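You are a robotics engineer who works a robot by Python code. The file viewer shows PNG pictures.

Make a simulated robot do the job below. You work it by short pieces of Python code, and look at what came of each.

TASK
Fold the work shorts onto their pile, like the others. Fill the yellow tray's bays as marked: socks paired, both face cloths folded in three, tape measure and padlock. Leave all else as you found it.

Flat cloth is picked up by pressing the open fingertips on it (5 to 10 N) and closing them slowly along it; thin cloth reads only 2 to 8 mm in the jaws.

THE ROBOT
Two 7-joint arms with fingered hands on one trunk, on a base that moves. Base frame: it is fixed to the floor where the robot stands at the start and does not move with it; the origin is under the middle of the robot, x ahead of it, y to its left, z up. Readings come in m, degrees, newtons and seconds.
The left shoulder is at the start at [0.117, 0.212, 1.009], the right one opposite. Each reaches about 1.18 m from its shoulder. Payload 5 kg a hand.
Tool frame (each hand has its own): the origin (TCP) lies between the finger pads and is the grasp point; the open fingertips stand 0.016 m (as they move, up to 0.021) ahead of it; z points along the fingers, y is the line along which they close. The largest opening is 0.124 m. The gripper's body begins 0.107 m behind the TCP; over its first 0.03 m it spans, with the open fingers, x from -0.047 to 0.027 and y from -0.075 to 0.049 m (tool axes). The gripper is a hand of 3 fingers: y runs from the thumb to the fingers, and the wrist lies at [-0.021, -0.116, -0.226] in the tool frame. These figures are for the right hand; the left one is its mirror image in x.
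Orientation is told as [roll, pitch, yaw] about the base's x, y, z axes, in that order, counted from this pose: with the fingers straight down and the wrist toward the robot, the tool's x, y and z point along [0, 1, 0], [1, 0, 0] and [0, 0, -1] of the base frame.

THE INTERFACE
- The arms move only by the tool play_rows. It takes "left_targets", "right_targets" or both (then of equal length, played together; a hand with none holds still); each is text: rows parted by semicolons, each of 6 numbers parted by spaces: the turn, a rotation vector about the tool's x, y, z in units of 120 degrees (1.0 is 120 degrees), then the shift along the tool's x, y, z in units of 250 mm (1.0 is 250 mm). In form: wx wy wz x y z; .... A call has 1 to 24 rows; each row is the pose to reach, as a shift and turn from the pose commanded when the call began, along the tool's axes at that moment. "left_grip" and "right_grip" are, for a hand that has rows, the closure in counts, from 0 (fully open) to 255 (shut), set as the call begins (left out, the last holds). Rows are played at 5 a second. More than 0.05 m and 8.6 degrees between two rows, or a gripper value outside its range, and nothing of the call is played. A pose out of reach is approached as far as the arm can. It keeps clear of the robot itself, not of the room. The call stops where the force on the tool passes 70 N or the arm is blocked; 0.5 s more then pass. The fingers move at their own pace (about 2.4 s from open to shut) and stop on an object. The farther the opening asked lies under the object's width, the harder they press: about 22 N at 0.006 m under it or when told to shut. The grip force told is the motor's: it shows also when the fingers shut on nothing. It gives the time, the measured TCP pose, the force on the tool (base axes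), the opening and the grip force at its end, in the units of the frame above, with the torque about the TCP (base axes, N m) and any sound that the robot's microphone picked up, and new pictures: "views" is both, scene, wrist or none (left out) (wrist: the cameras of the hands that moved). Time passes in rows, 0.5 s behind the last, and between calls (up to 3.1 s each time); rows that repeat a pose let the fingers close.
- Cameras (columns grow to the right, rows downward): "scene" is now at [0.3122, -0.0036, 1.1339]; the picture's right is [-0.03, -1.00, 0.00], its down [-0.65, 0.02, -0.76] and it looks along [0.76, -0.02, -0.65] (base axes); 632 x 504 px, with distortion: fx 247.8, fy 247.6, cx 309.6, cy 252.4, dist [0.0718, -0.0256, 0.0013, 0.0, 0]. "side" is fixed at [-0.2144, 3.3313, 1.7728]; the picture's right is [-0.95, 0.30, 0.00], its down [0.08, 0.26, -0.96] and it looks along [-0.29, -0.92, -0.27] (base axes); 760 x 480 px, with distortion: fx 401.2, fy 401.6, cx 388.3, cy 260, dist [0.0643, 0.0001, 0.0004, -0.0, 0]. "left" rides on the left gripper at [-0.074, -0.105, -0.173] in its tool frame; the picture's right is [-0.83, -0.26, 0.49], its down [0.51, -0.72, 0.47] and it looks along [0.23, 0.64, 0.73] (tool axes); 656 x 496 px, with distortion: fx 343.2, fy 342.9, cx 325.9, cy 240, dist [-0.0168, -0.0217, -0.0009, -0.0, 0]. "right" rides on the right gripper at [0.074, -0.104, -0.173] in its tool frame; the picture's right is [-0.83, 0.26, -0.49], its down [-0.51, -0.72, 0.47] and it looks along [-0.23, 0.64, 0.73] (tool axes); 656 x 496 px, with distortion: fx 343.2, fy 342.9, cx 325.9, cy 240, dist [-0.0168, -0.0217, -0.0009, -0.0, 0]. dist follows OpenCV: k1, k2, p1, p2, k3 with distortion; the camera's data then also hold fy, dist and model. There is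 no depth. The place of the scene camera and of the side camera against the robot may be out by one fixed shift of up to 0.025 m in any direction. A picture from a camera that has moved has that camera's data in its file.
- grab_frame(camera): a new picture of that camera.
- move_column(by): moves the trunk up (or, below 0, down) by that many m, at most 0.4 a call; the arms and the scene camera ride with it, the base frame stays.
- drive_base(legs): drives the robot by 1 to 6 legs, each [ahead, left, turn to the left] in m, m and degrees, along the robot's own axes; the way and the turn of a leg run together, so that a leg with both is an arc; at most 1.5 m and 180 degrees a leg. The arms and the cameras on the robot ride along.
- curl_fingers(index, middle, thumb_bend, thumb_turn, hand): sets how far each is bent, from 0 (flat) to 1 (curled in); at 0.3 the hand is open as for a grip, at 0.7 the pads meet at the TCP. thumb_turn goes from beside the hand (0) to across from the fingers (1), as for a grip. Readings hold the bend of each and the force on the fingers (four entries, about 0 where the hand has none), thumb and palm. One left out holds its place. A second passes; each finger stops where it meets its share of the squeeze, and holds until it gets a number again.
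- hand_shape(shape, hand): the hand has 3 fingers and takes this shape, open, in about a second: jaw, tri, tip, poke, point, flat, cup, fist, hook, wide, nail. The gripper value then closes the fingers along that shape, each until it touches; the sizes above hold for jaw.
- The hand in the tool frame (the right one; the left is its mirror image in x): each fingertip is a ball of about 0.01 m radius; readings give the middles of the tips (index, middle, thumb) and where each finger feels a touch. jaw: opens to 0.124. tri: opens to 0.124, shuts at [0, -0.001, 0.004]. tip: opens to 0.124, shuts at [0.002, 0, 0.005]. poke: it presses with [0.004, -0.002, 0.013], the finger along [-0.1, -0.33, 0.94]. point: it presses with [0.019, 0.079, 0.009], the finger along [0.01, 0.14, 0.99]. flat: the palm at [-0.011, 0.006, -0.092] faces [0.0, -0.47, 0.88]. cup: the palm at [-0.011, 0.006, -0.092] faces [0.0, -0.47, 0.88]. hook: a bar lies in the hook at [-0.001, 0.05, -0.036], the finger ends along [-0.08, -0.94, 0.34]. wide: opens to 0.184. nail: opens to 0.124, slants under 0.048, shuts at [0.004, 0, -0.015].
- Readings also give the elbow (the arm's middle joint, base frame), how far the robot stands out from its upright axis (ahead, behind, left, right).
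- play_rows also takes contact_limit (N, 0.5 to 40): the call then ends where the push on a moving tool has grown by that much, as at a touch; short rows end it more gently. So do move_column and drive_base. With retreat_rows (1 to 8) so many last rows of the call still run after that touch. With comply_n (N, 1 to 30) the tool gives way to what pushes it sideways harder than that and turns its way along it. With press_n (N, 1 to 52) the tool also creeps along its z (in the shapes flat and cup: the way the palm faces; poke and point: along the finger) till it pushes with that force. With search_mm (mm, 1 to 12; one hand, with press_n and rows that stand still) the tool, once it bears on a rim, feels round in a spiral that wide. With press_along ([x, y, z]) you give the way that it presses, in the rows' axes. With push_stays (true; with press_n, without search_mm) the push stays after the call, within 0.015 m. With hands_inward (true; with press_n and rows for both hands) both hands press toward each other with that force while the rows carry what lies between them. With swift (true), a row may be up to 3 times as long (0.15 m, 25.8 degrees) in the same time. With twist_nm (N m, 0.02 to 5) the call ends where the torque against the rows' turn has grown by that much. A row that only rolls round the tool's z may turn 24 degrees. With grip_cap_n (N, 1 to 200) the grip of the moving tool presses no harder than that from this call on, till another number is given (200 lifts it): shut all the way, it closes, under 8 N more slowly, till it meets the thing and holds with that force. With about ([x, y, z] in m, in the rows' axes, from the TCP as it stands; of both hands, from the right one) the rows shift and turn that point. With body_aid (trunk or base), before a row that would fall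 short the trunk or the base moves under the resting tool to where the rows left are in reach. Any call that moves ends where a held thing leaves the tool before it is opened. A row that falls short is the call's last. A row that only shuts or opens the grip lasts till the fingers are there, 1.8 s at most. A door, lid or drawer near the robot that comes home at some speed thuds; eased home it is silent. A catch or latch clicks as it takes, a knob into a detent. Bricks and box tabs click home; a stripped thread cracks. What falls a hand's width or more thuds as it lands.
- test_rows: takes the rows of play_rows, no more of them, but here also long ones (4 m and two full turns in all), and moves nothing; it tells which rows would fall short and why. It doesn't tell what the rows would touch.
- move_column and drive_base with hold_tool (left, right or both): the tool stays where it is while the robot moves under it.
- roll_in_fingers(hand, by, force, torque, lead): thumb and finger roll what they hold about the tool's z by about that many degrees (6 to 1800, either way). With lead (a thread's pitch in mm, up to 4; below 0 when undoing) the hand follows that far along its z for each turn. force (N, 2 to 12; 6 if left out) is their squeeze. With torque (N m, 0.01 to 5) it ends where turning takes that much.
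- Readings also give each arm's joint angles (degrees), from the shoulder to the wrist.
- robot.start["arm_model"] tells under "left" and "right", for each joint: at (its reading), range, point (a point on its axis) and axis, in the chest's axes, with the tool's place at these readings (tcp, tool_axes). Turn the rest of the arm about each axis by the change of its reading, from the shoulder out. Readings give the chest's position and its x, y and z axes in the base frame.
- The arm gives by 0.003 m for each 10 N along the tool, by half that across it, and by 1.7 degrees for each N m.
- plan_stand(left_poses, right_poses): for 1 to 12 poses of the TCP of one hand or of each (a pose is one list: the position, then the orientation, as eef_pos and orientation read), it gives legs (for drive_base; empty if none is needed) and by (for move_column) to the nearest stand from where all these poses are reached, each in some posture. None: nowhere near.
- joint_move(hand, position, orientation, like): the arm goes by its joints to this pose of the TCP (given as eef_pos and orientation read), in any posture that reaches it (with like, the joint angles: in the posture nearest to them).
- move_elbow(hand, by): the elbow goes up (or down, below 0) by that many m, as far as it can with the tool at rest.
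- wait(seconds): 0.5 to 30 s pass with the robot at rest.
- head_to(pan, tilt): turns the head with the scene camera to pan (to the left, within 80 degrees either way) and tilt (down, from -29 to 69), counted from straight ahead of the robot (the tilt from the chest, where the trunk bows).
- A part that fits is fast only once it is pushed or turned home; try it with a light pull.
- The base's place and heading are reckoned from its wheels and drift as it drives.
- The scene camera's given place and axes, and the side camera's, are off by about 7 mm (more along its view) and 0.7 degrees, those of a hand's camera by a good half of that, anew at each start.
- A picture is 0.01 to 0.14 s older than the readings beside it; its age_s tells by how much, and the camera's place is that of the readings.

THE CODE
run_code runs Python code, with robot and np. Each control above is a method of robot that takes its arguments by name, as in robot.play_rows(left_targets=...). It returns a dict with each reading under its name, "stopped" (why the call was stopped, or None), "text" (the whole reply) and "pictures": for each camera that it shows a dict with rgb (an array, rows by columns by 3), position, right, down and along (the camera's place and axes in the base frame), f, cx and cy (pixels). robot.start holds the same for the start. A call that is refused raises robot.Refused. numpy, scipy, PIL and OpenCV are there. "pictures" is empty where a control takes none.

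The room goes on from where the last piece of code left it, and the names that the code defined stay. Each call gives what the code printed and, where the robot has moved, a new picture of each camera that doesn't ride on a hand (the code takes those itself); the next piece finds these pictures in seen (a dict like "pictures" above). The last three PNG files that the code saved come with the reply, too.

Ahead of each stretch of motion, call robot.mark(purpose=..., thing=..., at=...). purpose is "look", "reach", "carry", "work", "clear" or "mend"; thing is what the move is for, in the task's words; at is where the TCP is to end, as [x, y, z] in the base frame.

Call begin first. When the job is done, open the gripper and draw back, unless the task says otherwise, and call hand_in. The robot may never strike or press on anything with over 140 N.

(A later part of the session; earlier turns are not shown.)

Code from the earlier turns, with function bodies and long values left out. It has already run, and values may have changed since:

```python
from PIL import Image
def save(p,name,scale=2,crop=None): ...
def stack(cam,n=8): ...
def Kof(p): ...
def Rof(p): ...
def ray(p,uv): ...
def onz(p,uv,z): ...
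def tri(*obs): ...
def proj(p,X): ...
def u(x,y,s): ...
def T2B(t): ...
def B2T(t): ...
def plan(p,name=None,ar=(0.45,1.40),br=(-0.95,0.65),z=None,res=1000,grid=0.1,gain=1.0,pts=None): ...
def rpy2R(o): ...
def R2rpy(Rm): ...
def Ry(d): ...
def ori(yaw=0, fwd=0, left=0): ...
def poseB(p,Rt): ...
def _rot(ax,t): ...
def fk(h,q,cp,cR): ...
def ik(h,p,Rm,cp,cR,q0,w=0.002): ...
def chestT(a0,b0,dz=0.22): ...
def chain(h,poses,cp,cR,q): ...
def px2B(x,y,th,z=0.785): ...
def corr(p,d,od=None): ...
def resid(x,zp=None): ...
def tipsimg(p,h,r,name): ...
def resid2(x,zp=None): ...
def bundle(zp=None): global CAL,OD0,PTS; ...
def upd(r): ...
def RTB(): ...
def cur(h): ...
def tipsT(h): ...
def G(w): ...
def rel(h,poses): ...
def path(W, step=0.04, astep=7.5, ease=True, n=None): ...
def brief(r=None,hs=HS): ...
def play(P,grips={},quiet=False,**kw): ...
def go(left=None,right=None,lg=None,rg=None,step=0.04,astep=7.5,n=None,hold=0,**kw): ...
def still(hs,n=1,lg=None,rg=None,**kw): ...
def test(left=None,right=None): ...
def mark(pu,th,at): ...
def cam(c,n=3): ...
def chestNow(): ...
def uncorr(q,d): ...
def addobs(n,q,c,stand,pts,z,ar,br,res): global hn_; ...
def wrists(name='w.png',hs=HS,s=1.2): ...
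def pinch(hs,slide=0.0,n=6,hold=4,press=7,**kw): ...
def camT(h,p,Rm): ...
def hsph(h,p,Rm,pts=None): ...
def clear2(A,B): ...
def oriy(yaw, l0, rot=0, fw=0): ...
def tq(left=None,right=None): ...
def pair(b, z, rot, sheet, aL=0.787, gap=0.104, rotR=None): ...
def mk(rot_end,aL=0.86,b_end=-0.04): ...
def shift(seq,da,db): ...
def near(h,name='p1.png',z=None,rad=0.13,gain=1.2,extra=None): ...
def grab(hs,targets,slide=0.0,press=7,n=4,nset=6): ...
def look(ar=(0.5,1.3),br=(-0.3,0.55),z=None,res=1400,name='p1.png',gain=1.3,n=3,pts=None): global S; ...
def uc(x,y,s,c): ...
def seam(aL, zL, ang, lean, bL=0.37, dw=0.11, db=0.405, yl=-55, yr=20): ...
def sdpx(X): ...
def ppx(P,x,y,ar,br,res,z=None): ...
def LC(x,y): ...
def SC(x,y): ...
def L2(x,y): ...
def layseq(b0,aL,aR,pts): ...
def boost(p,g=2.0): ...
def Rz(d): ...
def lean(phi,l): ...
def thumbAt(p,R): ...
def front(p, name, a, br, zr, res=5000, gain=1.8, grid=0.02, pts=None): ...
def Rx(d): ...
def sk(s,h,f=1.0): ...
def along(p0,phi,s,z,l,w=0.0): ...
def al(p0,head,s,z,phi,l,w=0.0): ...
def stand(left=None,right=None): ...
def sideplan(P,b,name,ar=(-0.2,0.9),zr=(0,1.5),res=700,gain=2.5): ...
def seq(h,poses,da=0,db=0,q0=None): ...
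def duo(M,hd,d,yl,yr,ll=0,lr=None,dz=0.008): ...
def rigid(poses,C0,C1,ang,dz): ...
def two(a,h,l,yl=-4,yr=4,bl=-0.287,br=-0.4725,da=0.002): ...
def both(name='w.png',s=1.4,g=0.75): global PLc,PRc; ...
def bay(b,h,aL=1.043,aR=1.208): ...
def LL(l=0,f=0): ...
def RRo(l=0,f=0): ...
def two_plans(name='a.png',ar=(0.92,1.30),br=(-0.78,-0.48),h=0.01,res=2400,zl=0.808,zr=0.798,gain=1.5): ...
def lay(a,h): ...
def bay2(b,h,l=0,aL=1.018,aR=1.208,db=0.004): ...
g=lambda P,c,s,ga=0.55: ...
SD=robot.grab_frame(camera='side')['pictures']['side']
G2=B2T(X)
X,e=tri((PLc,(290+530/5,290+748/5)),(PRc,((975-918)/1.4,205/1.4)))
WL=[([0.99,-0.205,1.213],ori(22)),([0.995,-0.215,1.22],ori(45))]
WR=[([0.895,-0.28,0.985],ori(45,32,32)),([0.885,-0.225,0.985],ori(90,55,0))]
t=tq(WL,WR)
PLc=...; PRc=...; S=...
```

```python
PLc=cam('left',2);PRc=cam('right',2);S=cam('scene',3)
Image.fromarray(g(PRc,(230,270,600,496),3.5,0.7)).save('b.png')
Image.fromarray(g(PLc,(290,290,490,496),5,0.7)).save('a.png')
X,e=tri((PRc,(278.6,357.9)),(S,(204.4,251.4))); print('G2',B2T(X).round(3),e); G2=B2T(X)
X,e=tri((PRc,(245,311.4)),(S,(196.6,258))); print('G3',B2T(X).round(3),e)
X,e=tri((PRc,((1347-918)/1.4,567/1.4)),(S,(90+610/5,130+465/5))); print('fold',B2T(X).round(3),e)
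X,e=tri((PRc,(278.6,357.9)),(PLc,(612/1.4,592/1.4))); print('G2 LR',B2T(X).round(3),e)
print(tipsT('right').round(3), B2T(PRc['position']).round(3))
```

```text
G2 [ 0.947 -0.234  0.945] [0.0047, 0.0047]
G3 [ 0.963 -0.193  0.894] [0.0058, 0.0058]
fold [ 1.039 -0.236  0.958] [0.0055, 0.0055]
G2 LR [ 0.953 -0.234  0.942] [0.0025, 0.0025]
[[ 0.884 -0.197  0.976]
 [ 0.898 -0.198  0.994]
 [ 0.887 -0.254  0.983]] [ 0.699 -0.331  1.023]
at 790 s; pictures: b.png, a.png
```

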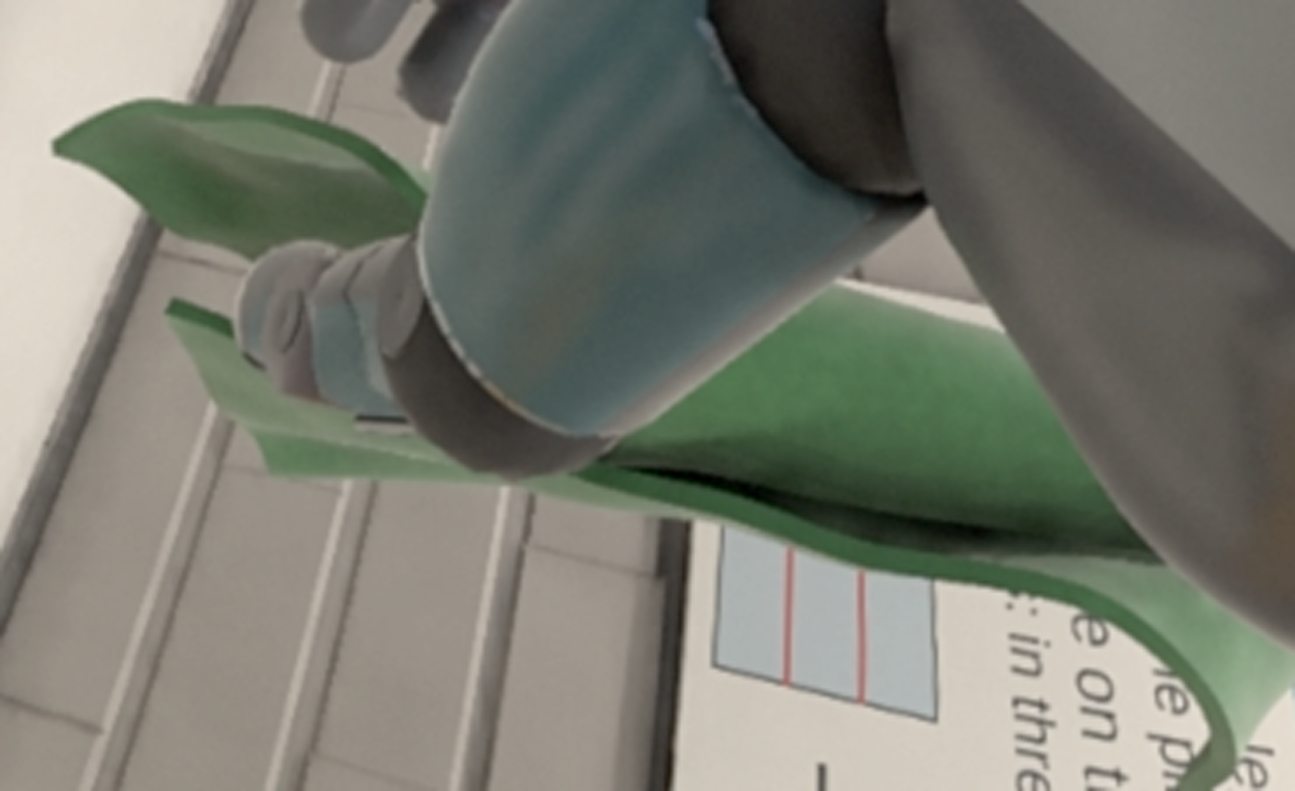

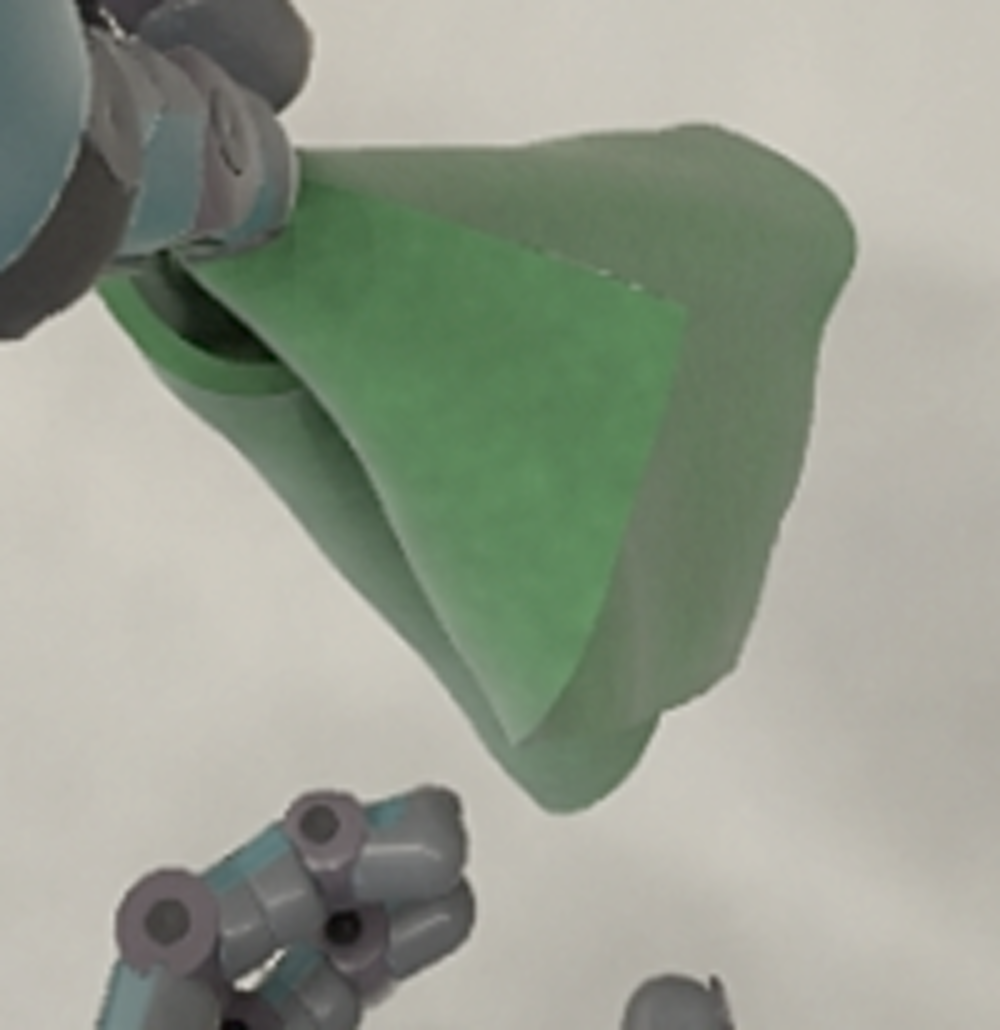

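```python
Rm_=ori(90,62,0)
WR=[([0.925,-0.24,0.972],Rm_),([0.974,-0.241,0.964],Rm_)]
print(tq(None,WR))
go(right=WR,rg=G(0.028),step=0.012)
PLc=cam('left',1);PRc=cam('right',1);S=cam('scene',3)
Image.fromarray(np.hstack([g(PLc,(250,250,550,496),3,0.7),g(PRc,(200,200,500,446),3,0.7)])).save('w.png')
Image.fromarray(g(S,(130,170,260,300),7,0.6)).save('s.png')
```

```text
every row is in reach
R [ 0.9743 -0.2406  0.9644] z [ 0.88 -0.   -0.47] y [0. 1. 0.] w 0.0269 gf 0.1 F [-0.3 -0.1  0.1] ff [0.0, 0.1, 0.0, 0.0, 0.0, 0.0] q [  94   10 -111  109   -3  -59   25] elb [ 0.85 -0.77  1.23]
  > right joints allow a turn about the tool's z of: [200.0, -180.0]
at 792 s; pictures: scene, side, w.png, s.png
```

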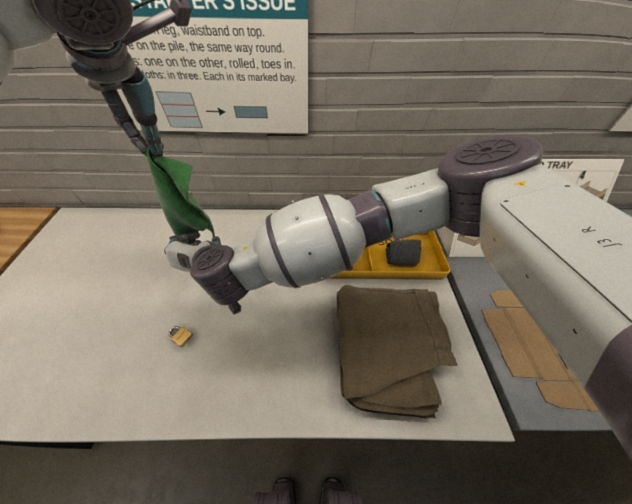

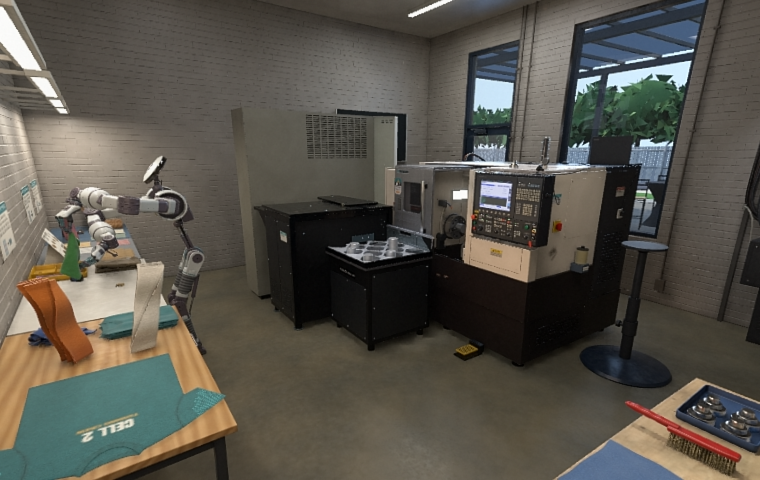

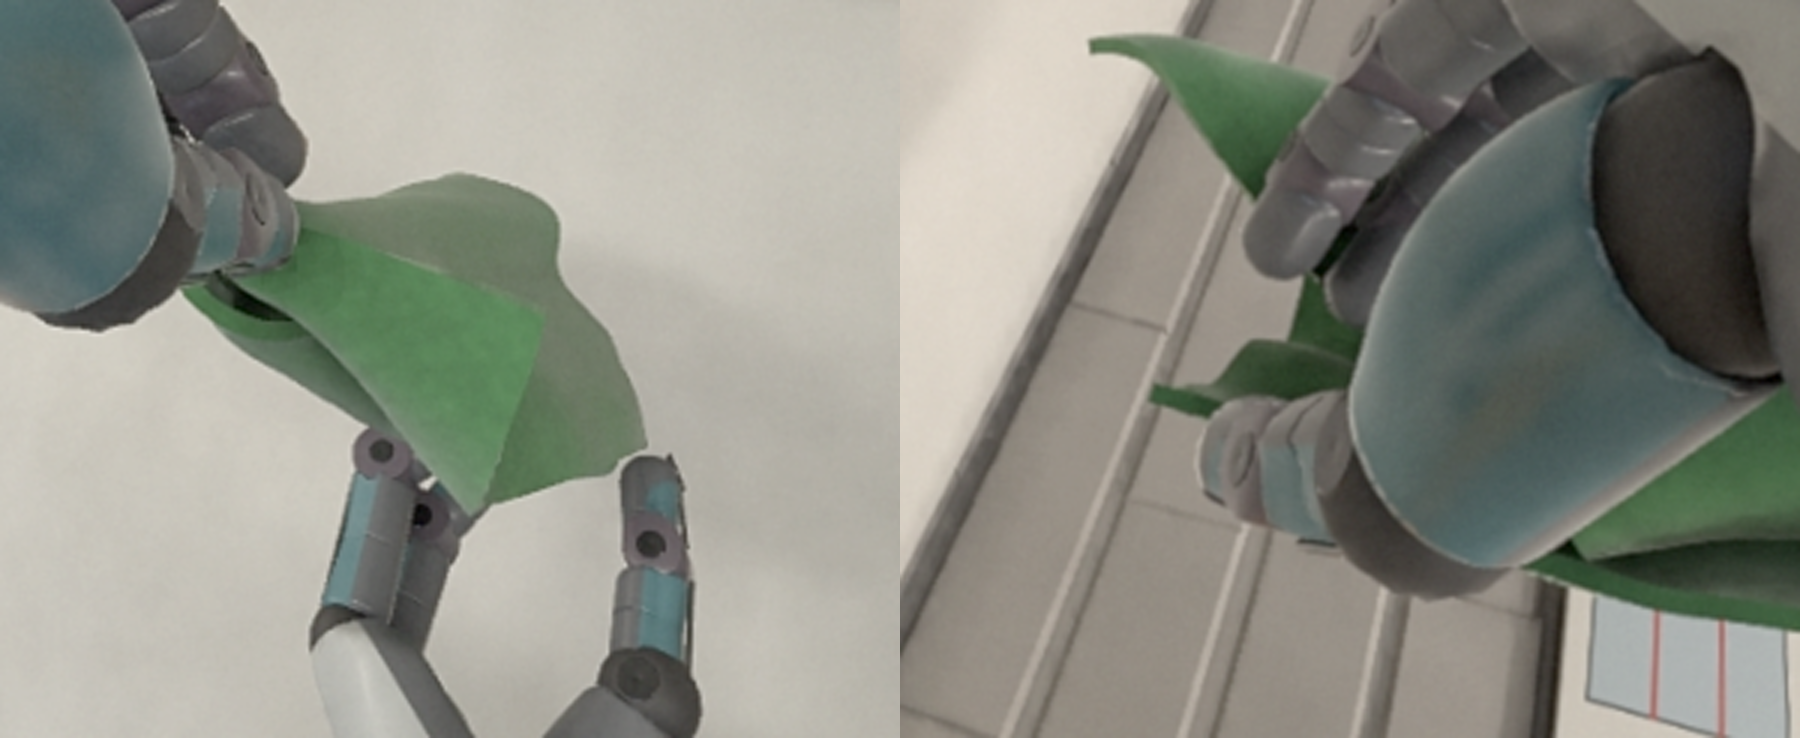

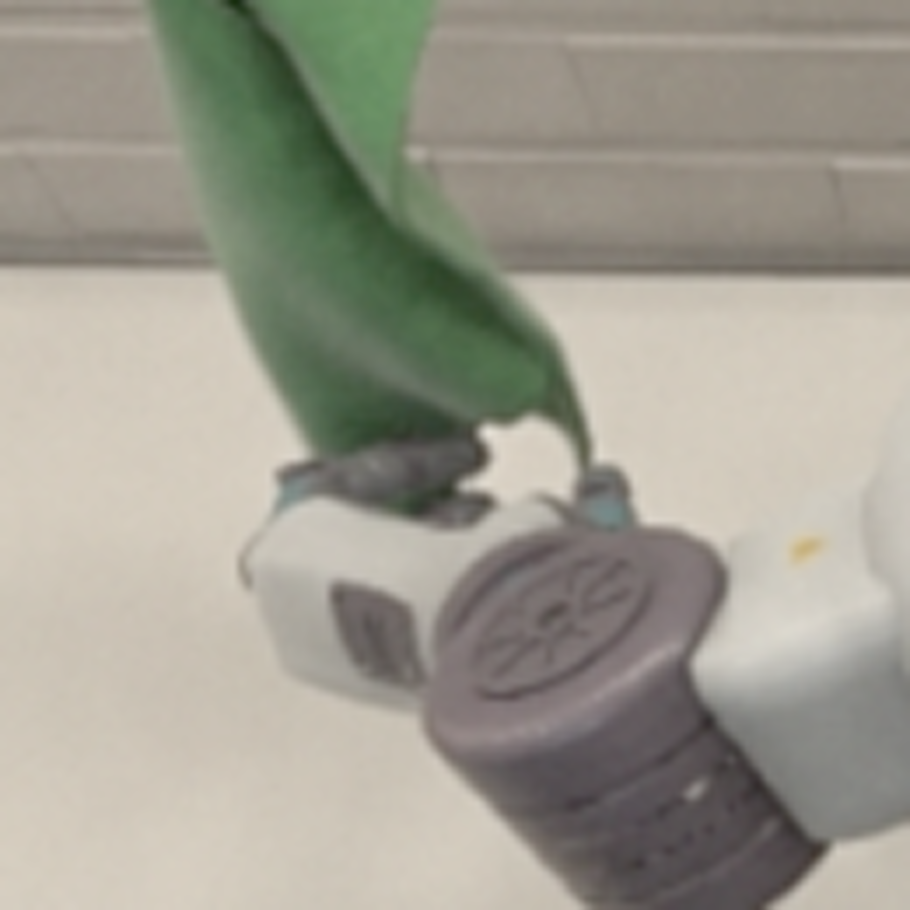

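```python
Rm2=Rz(36)@ori(90,64,0)
WR=[([0.955,-0.244,0.961],Rz(25)@ori(90,63,0)),([0.958,-0.243,0.961],Rm2),([0.982,-0.241,0.961],Rm2)]
print(tq(None,WR))
go(right=WR,rg=G(0.031),step=0.01,astep=5)
PLc=cam('left',1);PRc=cam('right',1);S=cam('scene',3)
Image.fromarray(np.hstack([g(PLc,(250,250,550,496),3,0.7),g(PRc,(200,200,500,446),3,0.7)])).save('w.png')
Image.fromarray(g(S,(130,170,260,300),7,0.6)).save('s.png')
```

```text
every row is in reach
R [ 0.982  -0.2417  0.9598] z [ 0.72  0.53 -0.44] y [-0.59  0.81 -0.  ] w 0.0303 gf 0.0 F [ 0.  -0.5 -0.2] ff [0.1, 0.0, 0.0, 0.1, 0.1, 0.0] q [  96   20 -111  103  -17  -10   22] elb [ 0.84 -0.85  1.25]
  > right joints allow a turn about the tool's z of: [110.0, -60.0]
at 796 s; pictures: scene, side, w.png, s.png
```

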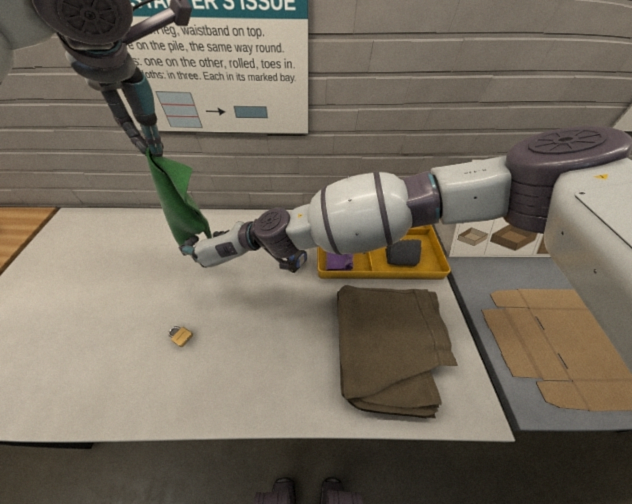

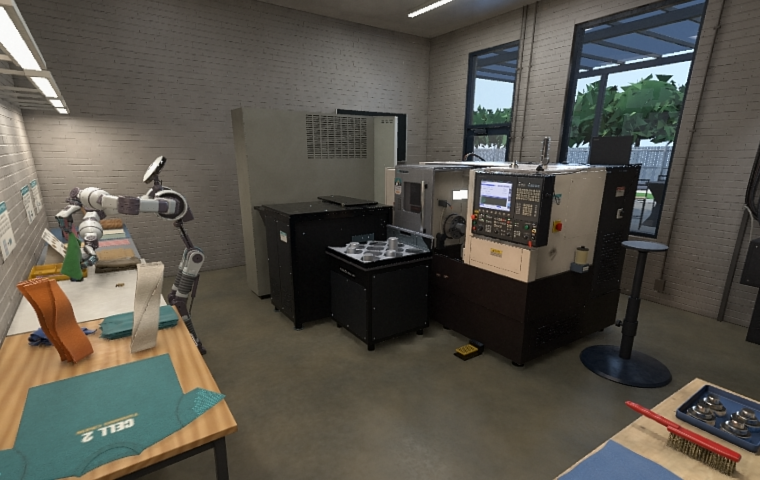

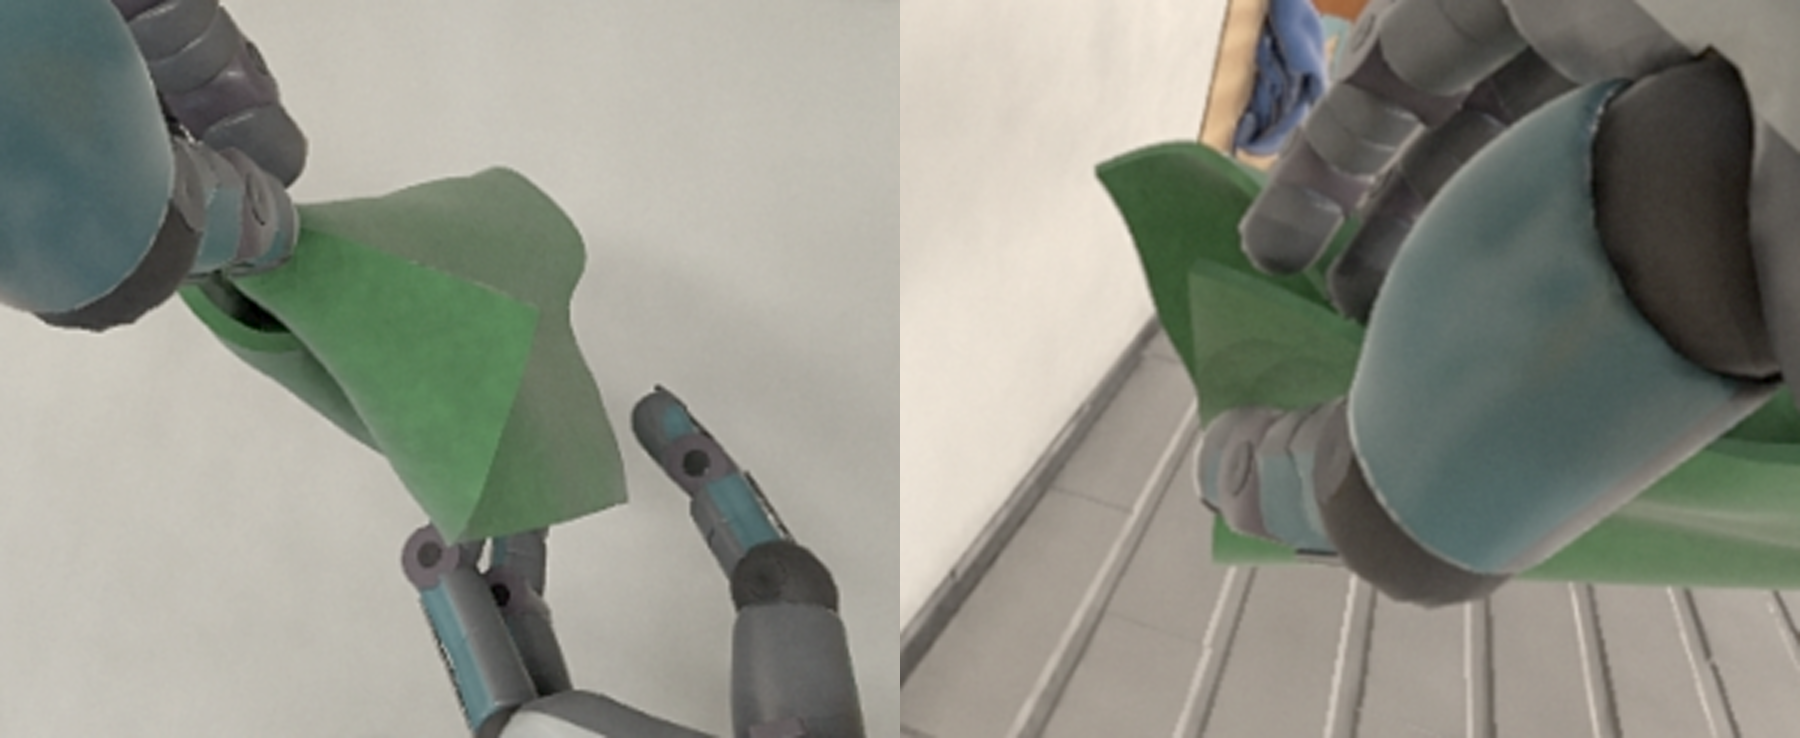

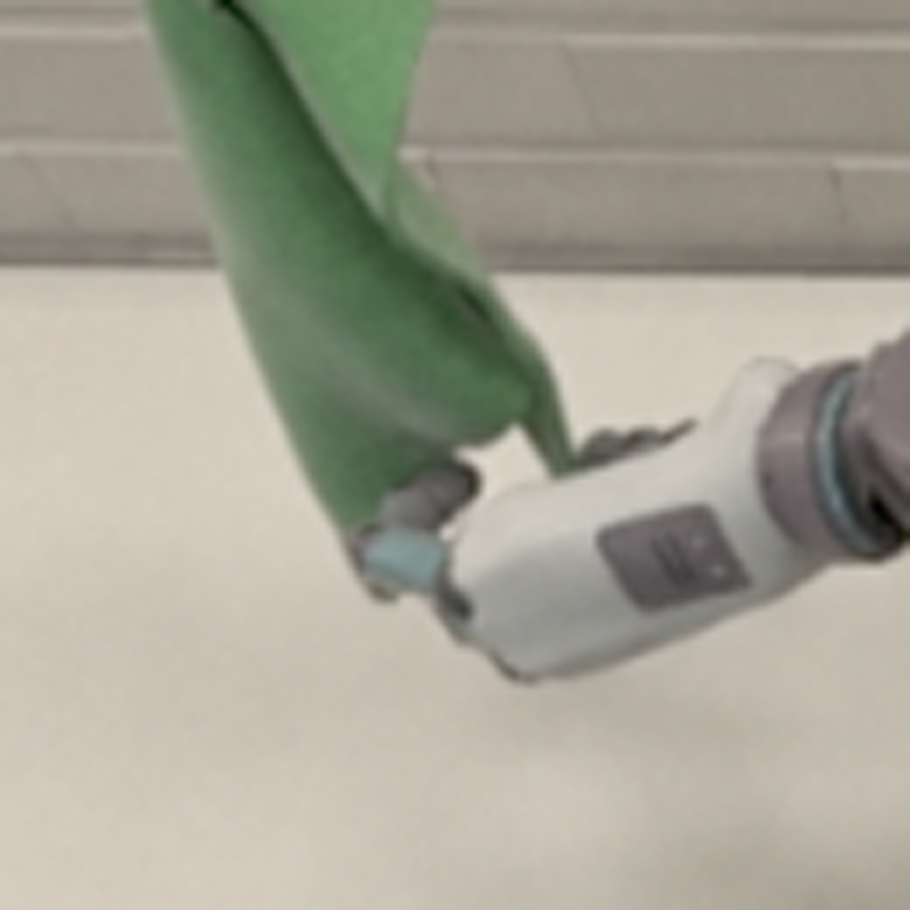

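```python
X,e=tri((PRc,(297.3,288.3)),(PLc,(458.3,416.7))); G2=B2T(X); print('G2',G2.round(3),e); print(tipsT('right').round(3))
tgt=np.array([G2[0]+0.026,G2[1]+0.002,G2[2]+0.02]); print(tgt)
```

```text
G2 [ 0.969 -0.251  0.938] [0.0008, 0.0008]
[[ 0.968 -0.221  0.95 ]
 [ 0.977 -0.214  0.971]
 [ 1.    -0.26   0.958]]
[ 0.9954 -0.249   0.9581]
at 796 s; pictures: none, as the robot has not moved
```

```python
go(right=[([0.993,-0.246,0.958],Rm2)],step=0.006,quiet=True)
still(['right'],6,rg=255)
PLc=cam('left',1);PRc=cam('right',1);S=cam('scene',3)
Image.fromarray(np.hstack([g(PLc,(250,250,550,496),3,0.7),g(PRc,(200,200,500,446),3,0.7)])).save('w.png')
```

```text
R [ 0.9926 -0.2452  0.9588] z [ 0.72  0.53 -0.44] y [-0.59  0.81  0.  ] w 0.0 gf 22.0 F [-0.1  0.   0. ] ff [0.0, 0.0, 0.0, 0.0, 0.0, 0.0] q [  95   21 -110  101  -18   -8   22] elb [ 0.83 -0.86  1.24]
  > left_mean force: [-0.91, 0.12, -1.42]
  > right_mean force: [-0.03, 0.03, 0.07]
  > right joints allow a turn about the tool's z of: [110.0, -60.0]
at 802 s; pictures: scene, side, w.png
```

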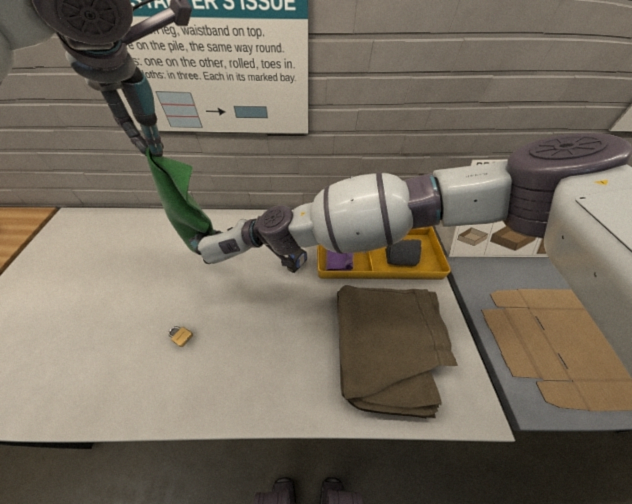

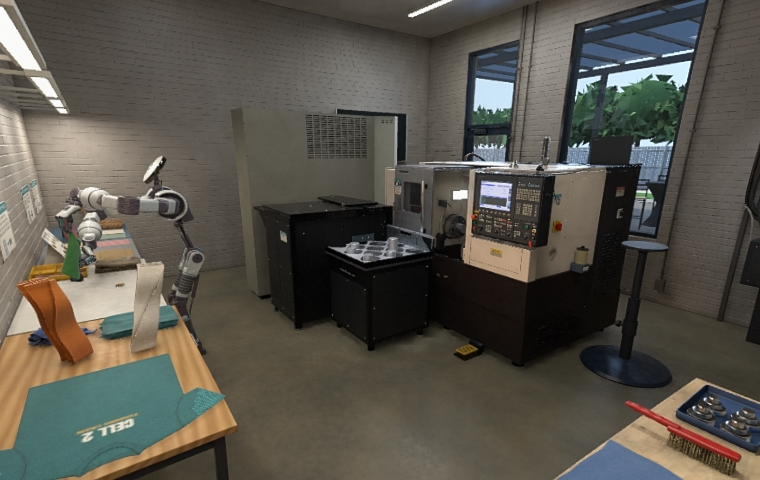

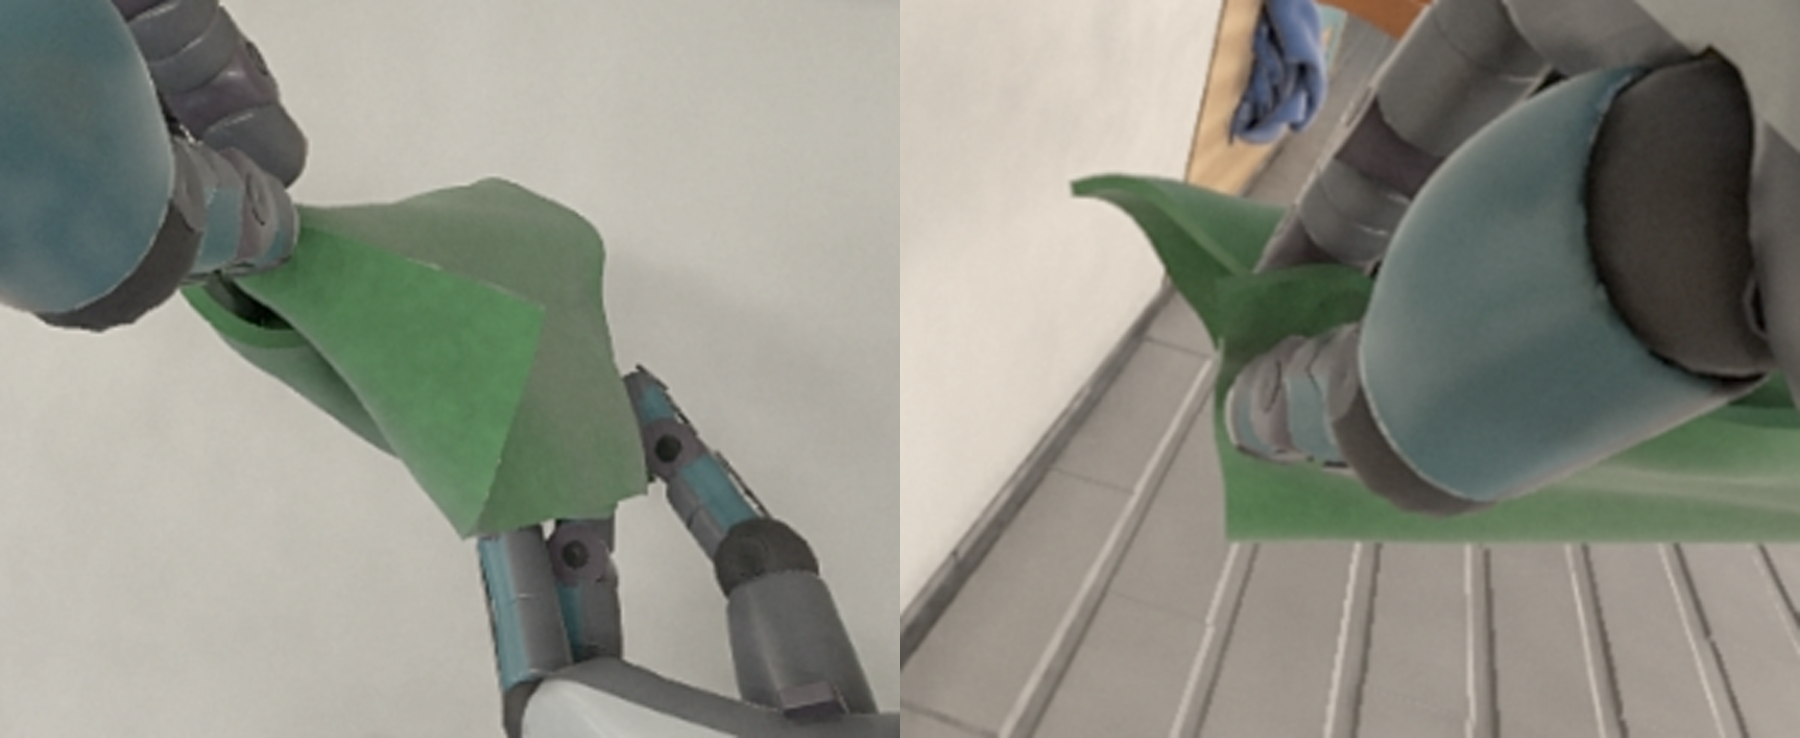

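```python
WL=[([1.02,-0.24,1.19],ori(38)),([1.06,-0.29,1.12],ori(25)),([1.09,-0.33,1.065],ori(10))]
WR=[([0.90,-0.27,0.985],Rz(22)@ori(90,45,0)),([0.855,-0.305,1.04],Rz(8)@ori(90,20,0)),([0.85,-0.334,1.095],ori(90))]
t=tq(WL,WR);print(t)
if 'short' not in t:
    mark('work','green face cloth: hang it open',[0.85,-0.334,1.095])
    go(left=WL,right=WR,step=0.02,astep=5)
    both()
    S=cam('scene',3); Image.fromarray(g(S,(130,130,330,360),4,0.7)).save('s.png')
    SD=robot.grab_frame(camera='side')['pictures']['side']; sideplan(SD,-0.33,'c.png',ar=(0.72,1.18),zr=(0.76,1.2),res=2000,gain=1.3)
```

```text
every row is in reach
L [ 1.0894 -0.3303  1.0653] z [ 0. -0. -1.] y [0.98 0.18 0.  ] w 0.0 gf 22.7 F [-1.1  0.4 -0.9] ff [0.1, 0.0, 0.0, 0.0, 0.0, 0.0] q [108  49 -99 110  52 -73  80] elb [0.73 0.04 1.35]
R [ 0.849  -0.3339  1.094 ] z [ 0.01 -0.   -1.  ] y [0.01 1.   0.  ] w 0.0 gf 21.6 F [ 0.8 -0.5 -0.8] ff [0.0, 0.1, 0.0, 0.0, 0.1, 0.0] q [ 130   19 -118  115  107  -26   -5] elb [ 0.81 -0.84  1.51]
  > left joints allow a turn about the tool's z of: [220.0, -110.0]
  > right joints allow a turn about the tool's z of: [0.0, -30.0]
at 811 s; pictures: scene, side, w.png, s.png, c.png
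```

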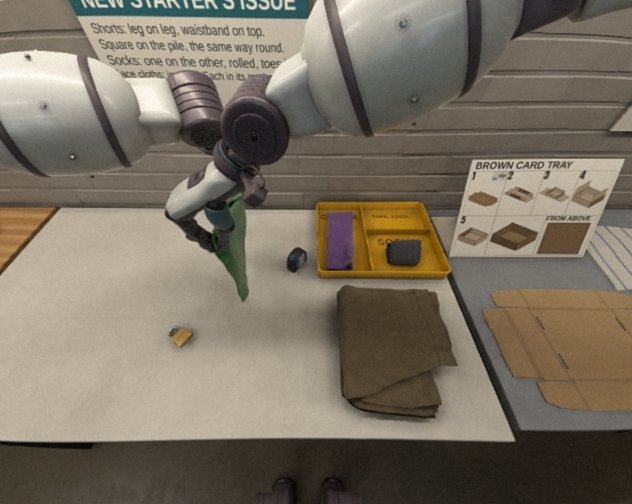

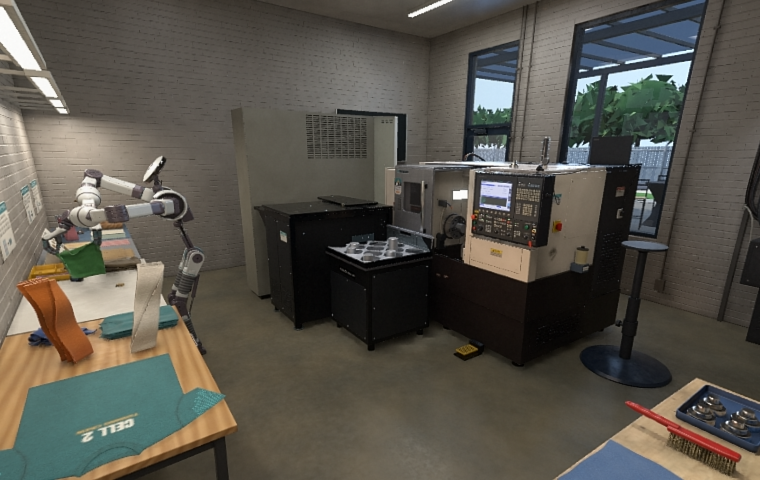

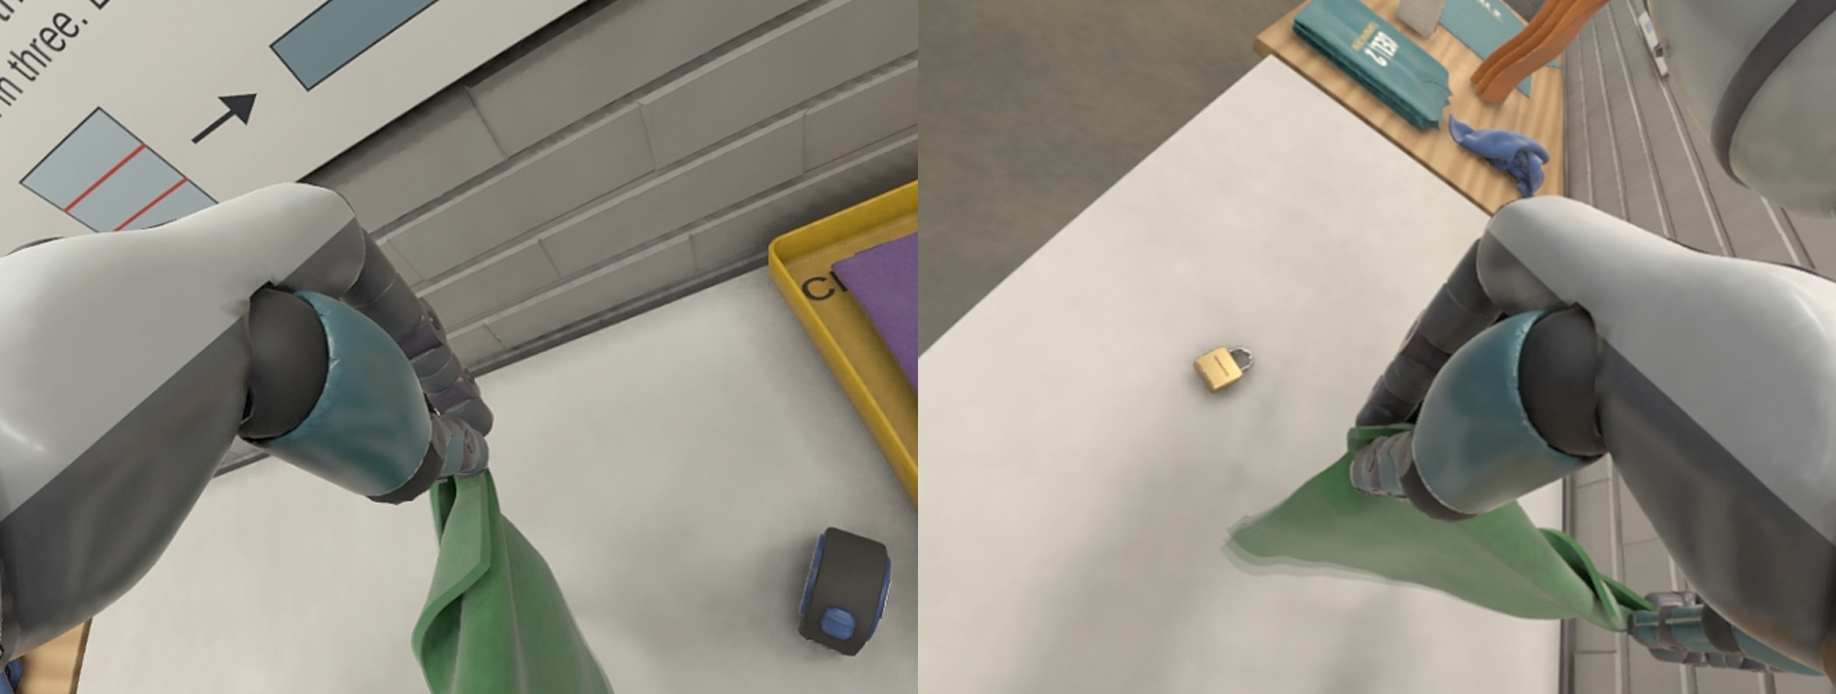

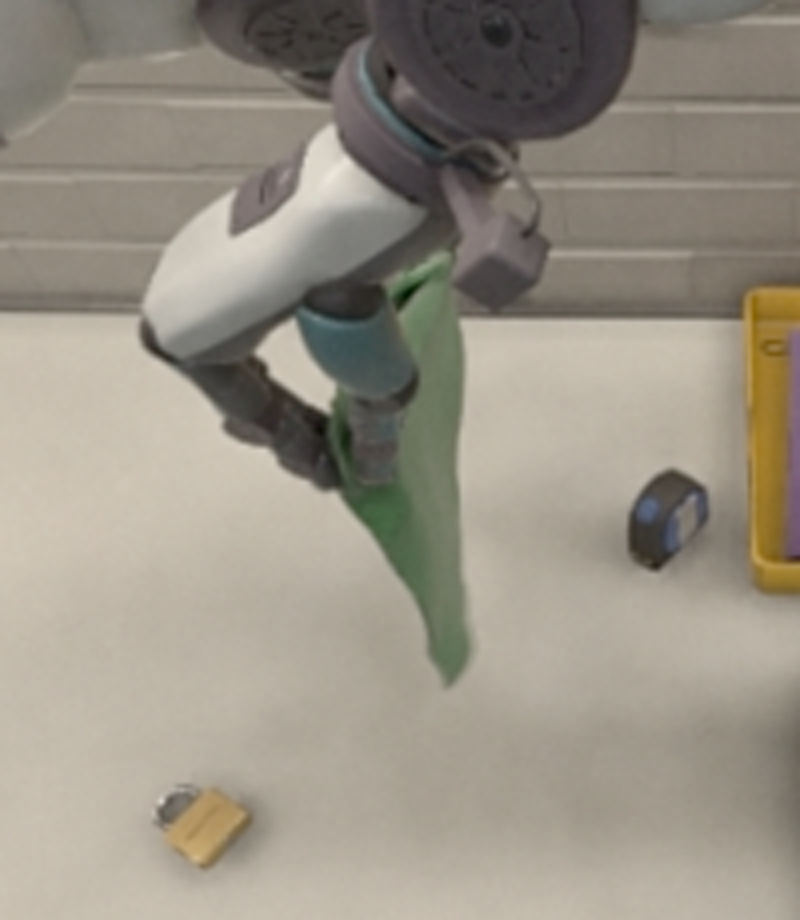

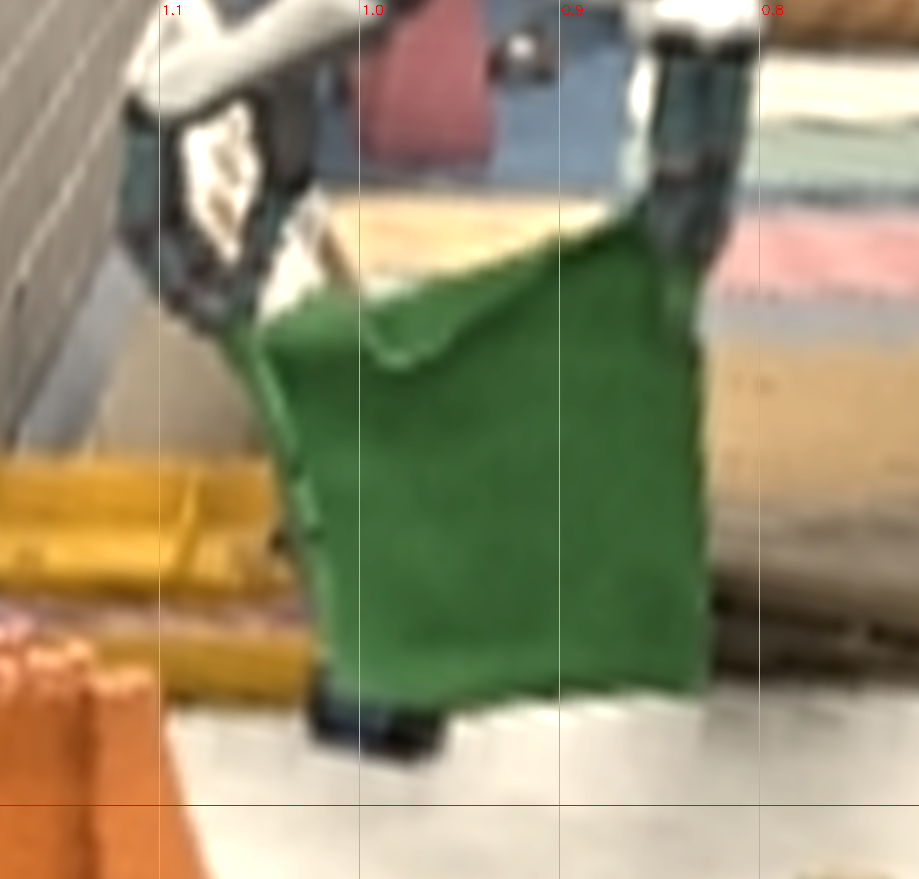

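```python
WL=[([1.088,-0.33,1.068],ori(-35)),([1.085,-0.33,1.07],ori(-85))]
WR=[([0.849,-0.334,1.094],ori(90))]*2
t=tq(WL);print(t)
if 'short' not in t:
    go(left=WL,step=0.02,astep=7)
    both()
    S=cam('scene',3); Image.fromarray(g(S,(130,130,330,360),4,0.7)).save('s.png')
    SD=robot.grab_frame(camera='side')['pictures']['side']; sideplan(SD,-0.33,'c.png',ar=(0.72,1.18),zr=(0.76,1.2),res=2000,gain=1.3)
```

```text
every row is in reach
L [ 1.0857 -0.3303  1.0703] z [-0.   -0.01 -1.  ] y [ 0.08 -1.    0.01] w 0.0 gf 21.4 F [-0.9 -0.  -0.2] ff [0.0, 0.0, 0.1, 0.1, 0.0, 0.1] q [102  48 -90  87 117 -63 -54] elb [0.73 0.04 1.32]
  > left joints allow a turn about the tool's z of: [130.0, -200.0]
at 820 s; pictures: scene, side, w.png, s.png, c.png
```

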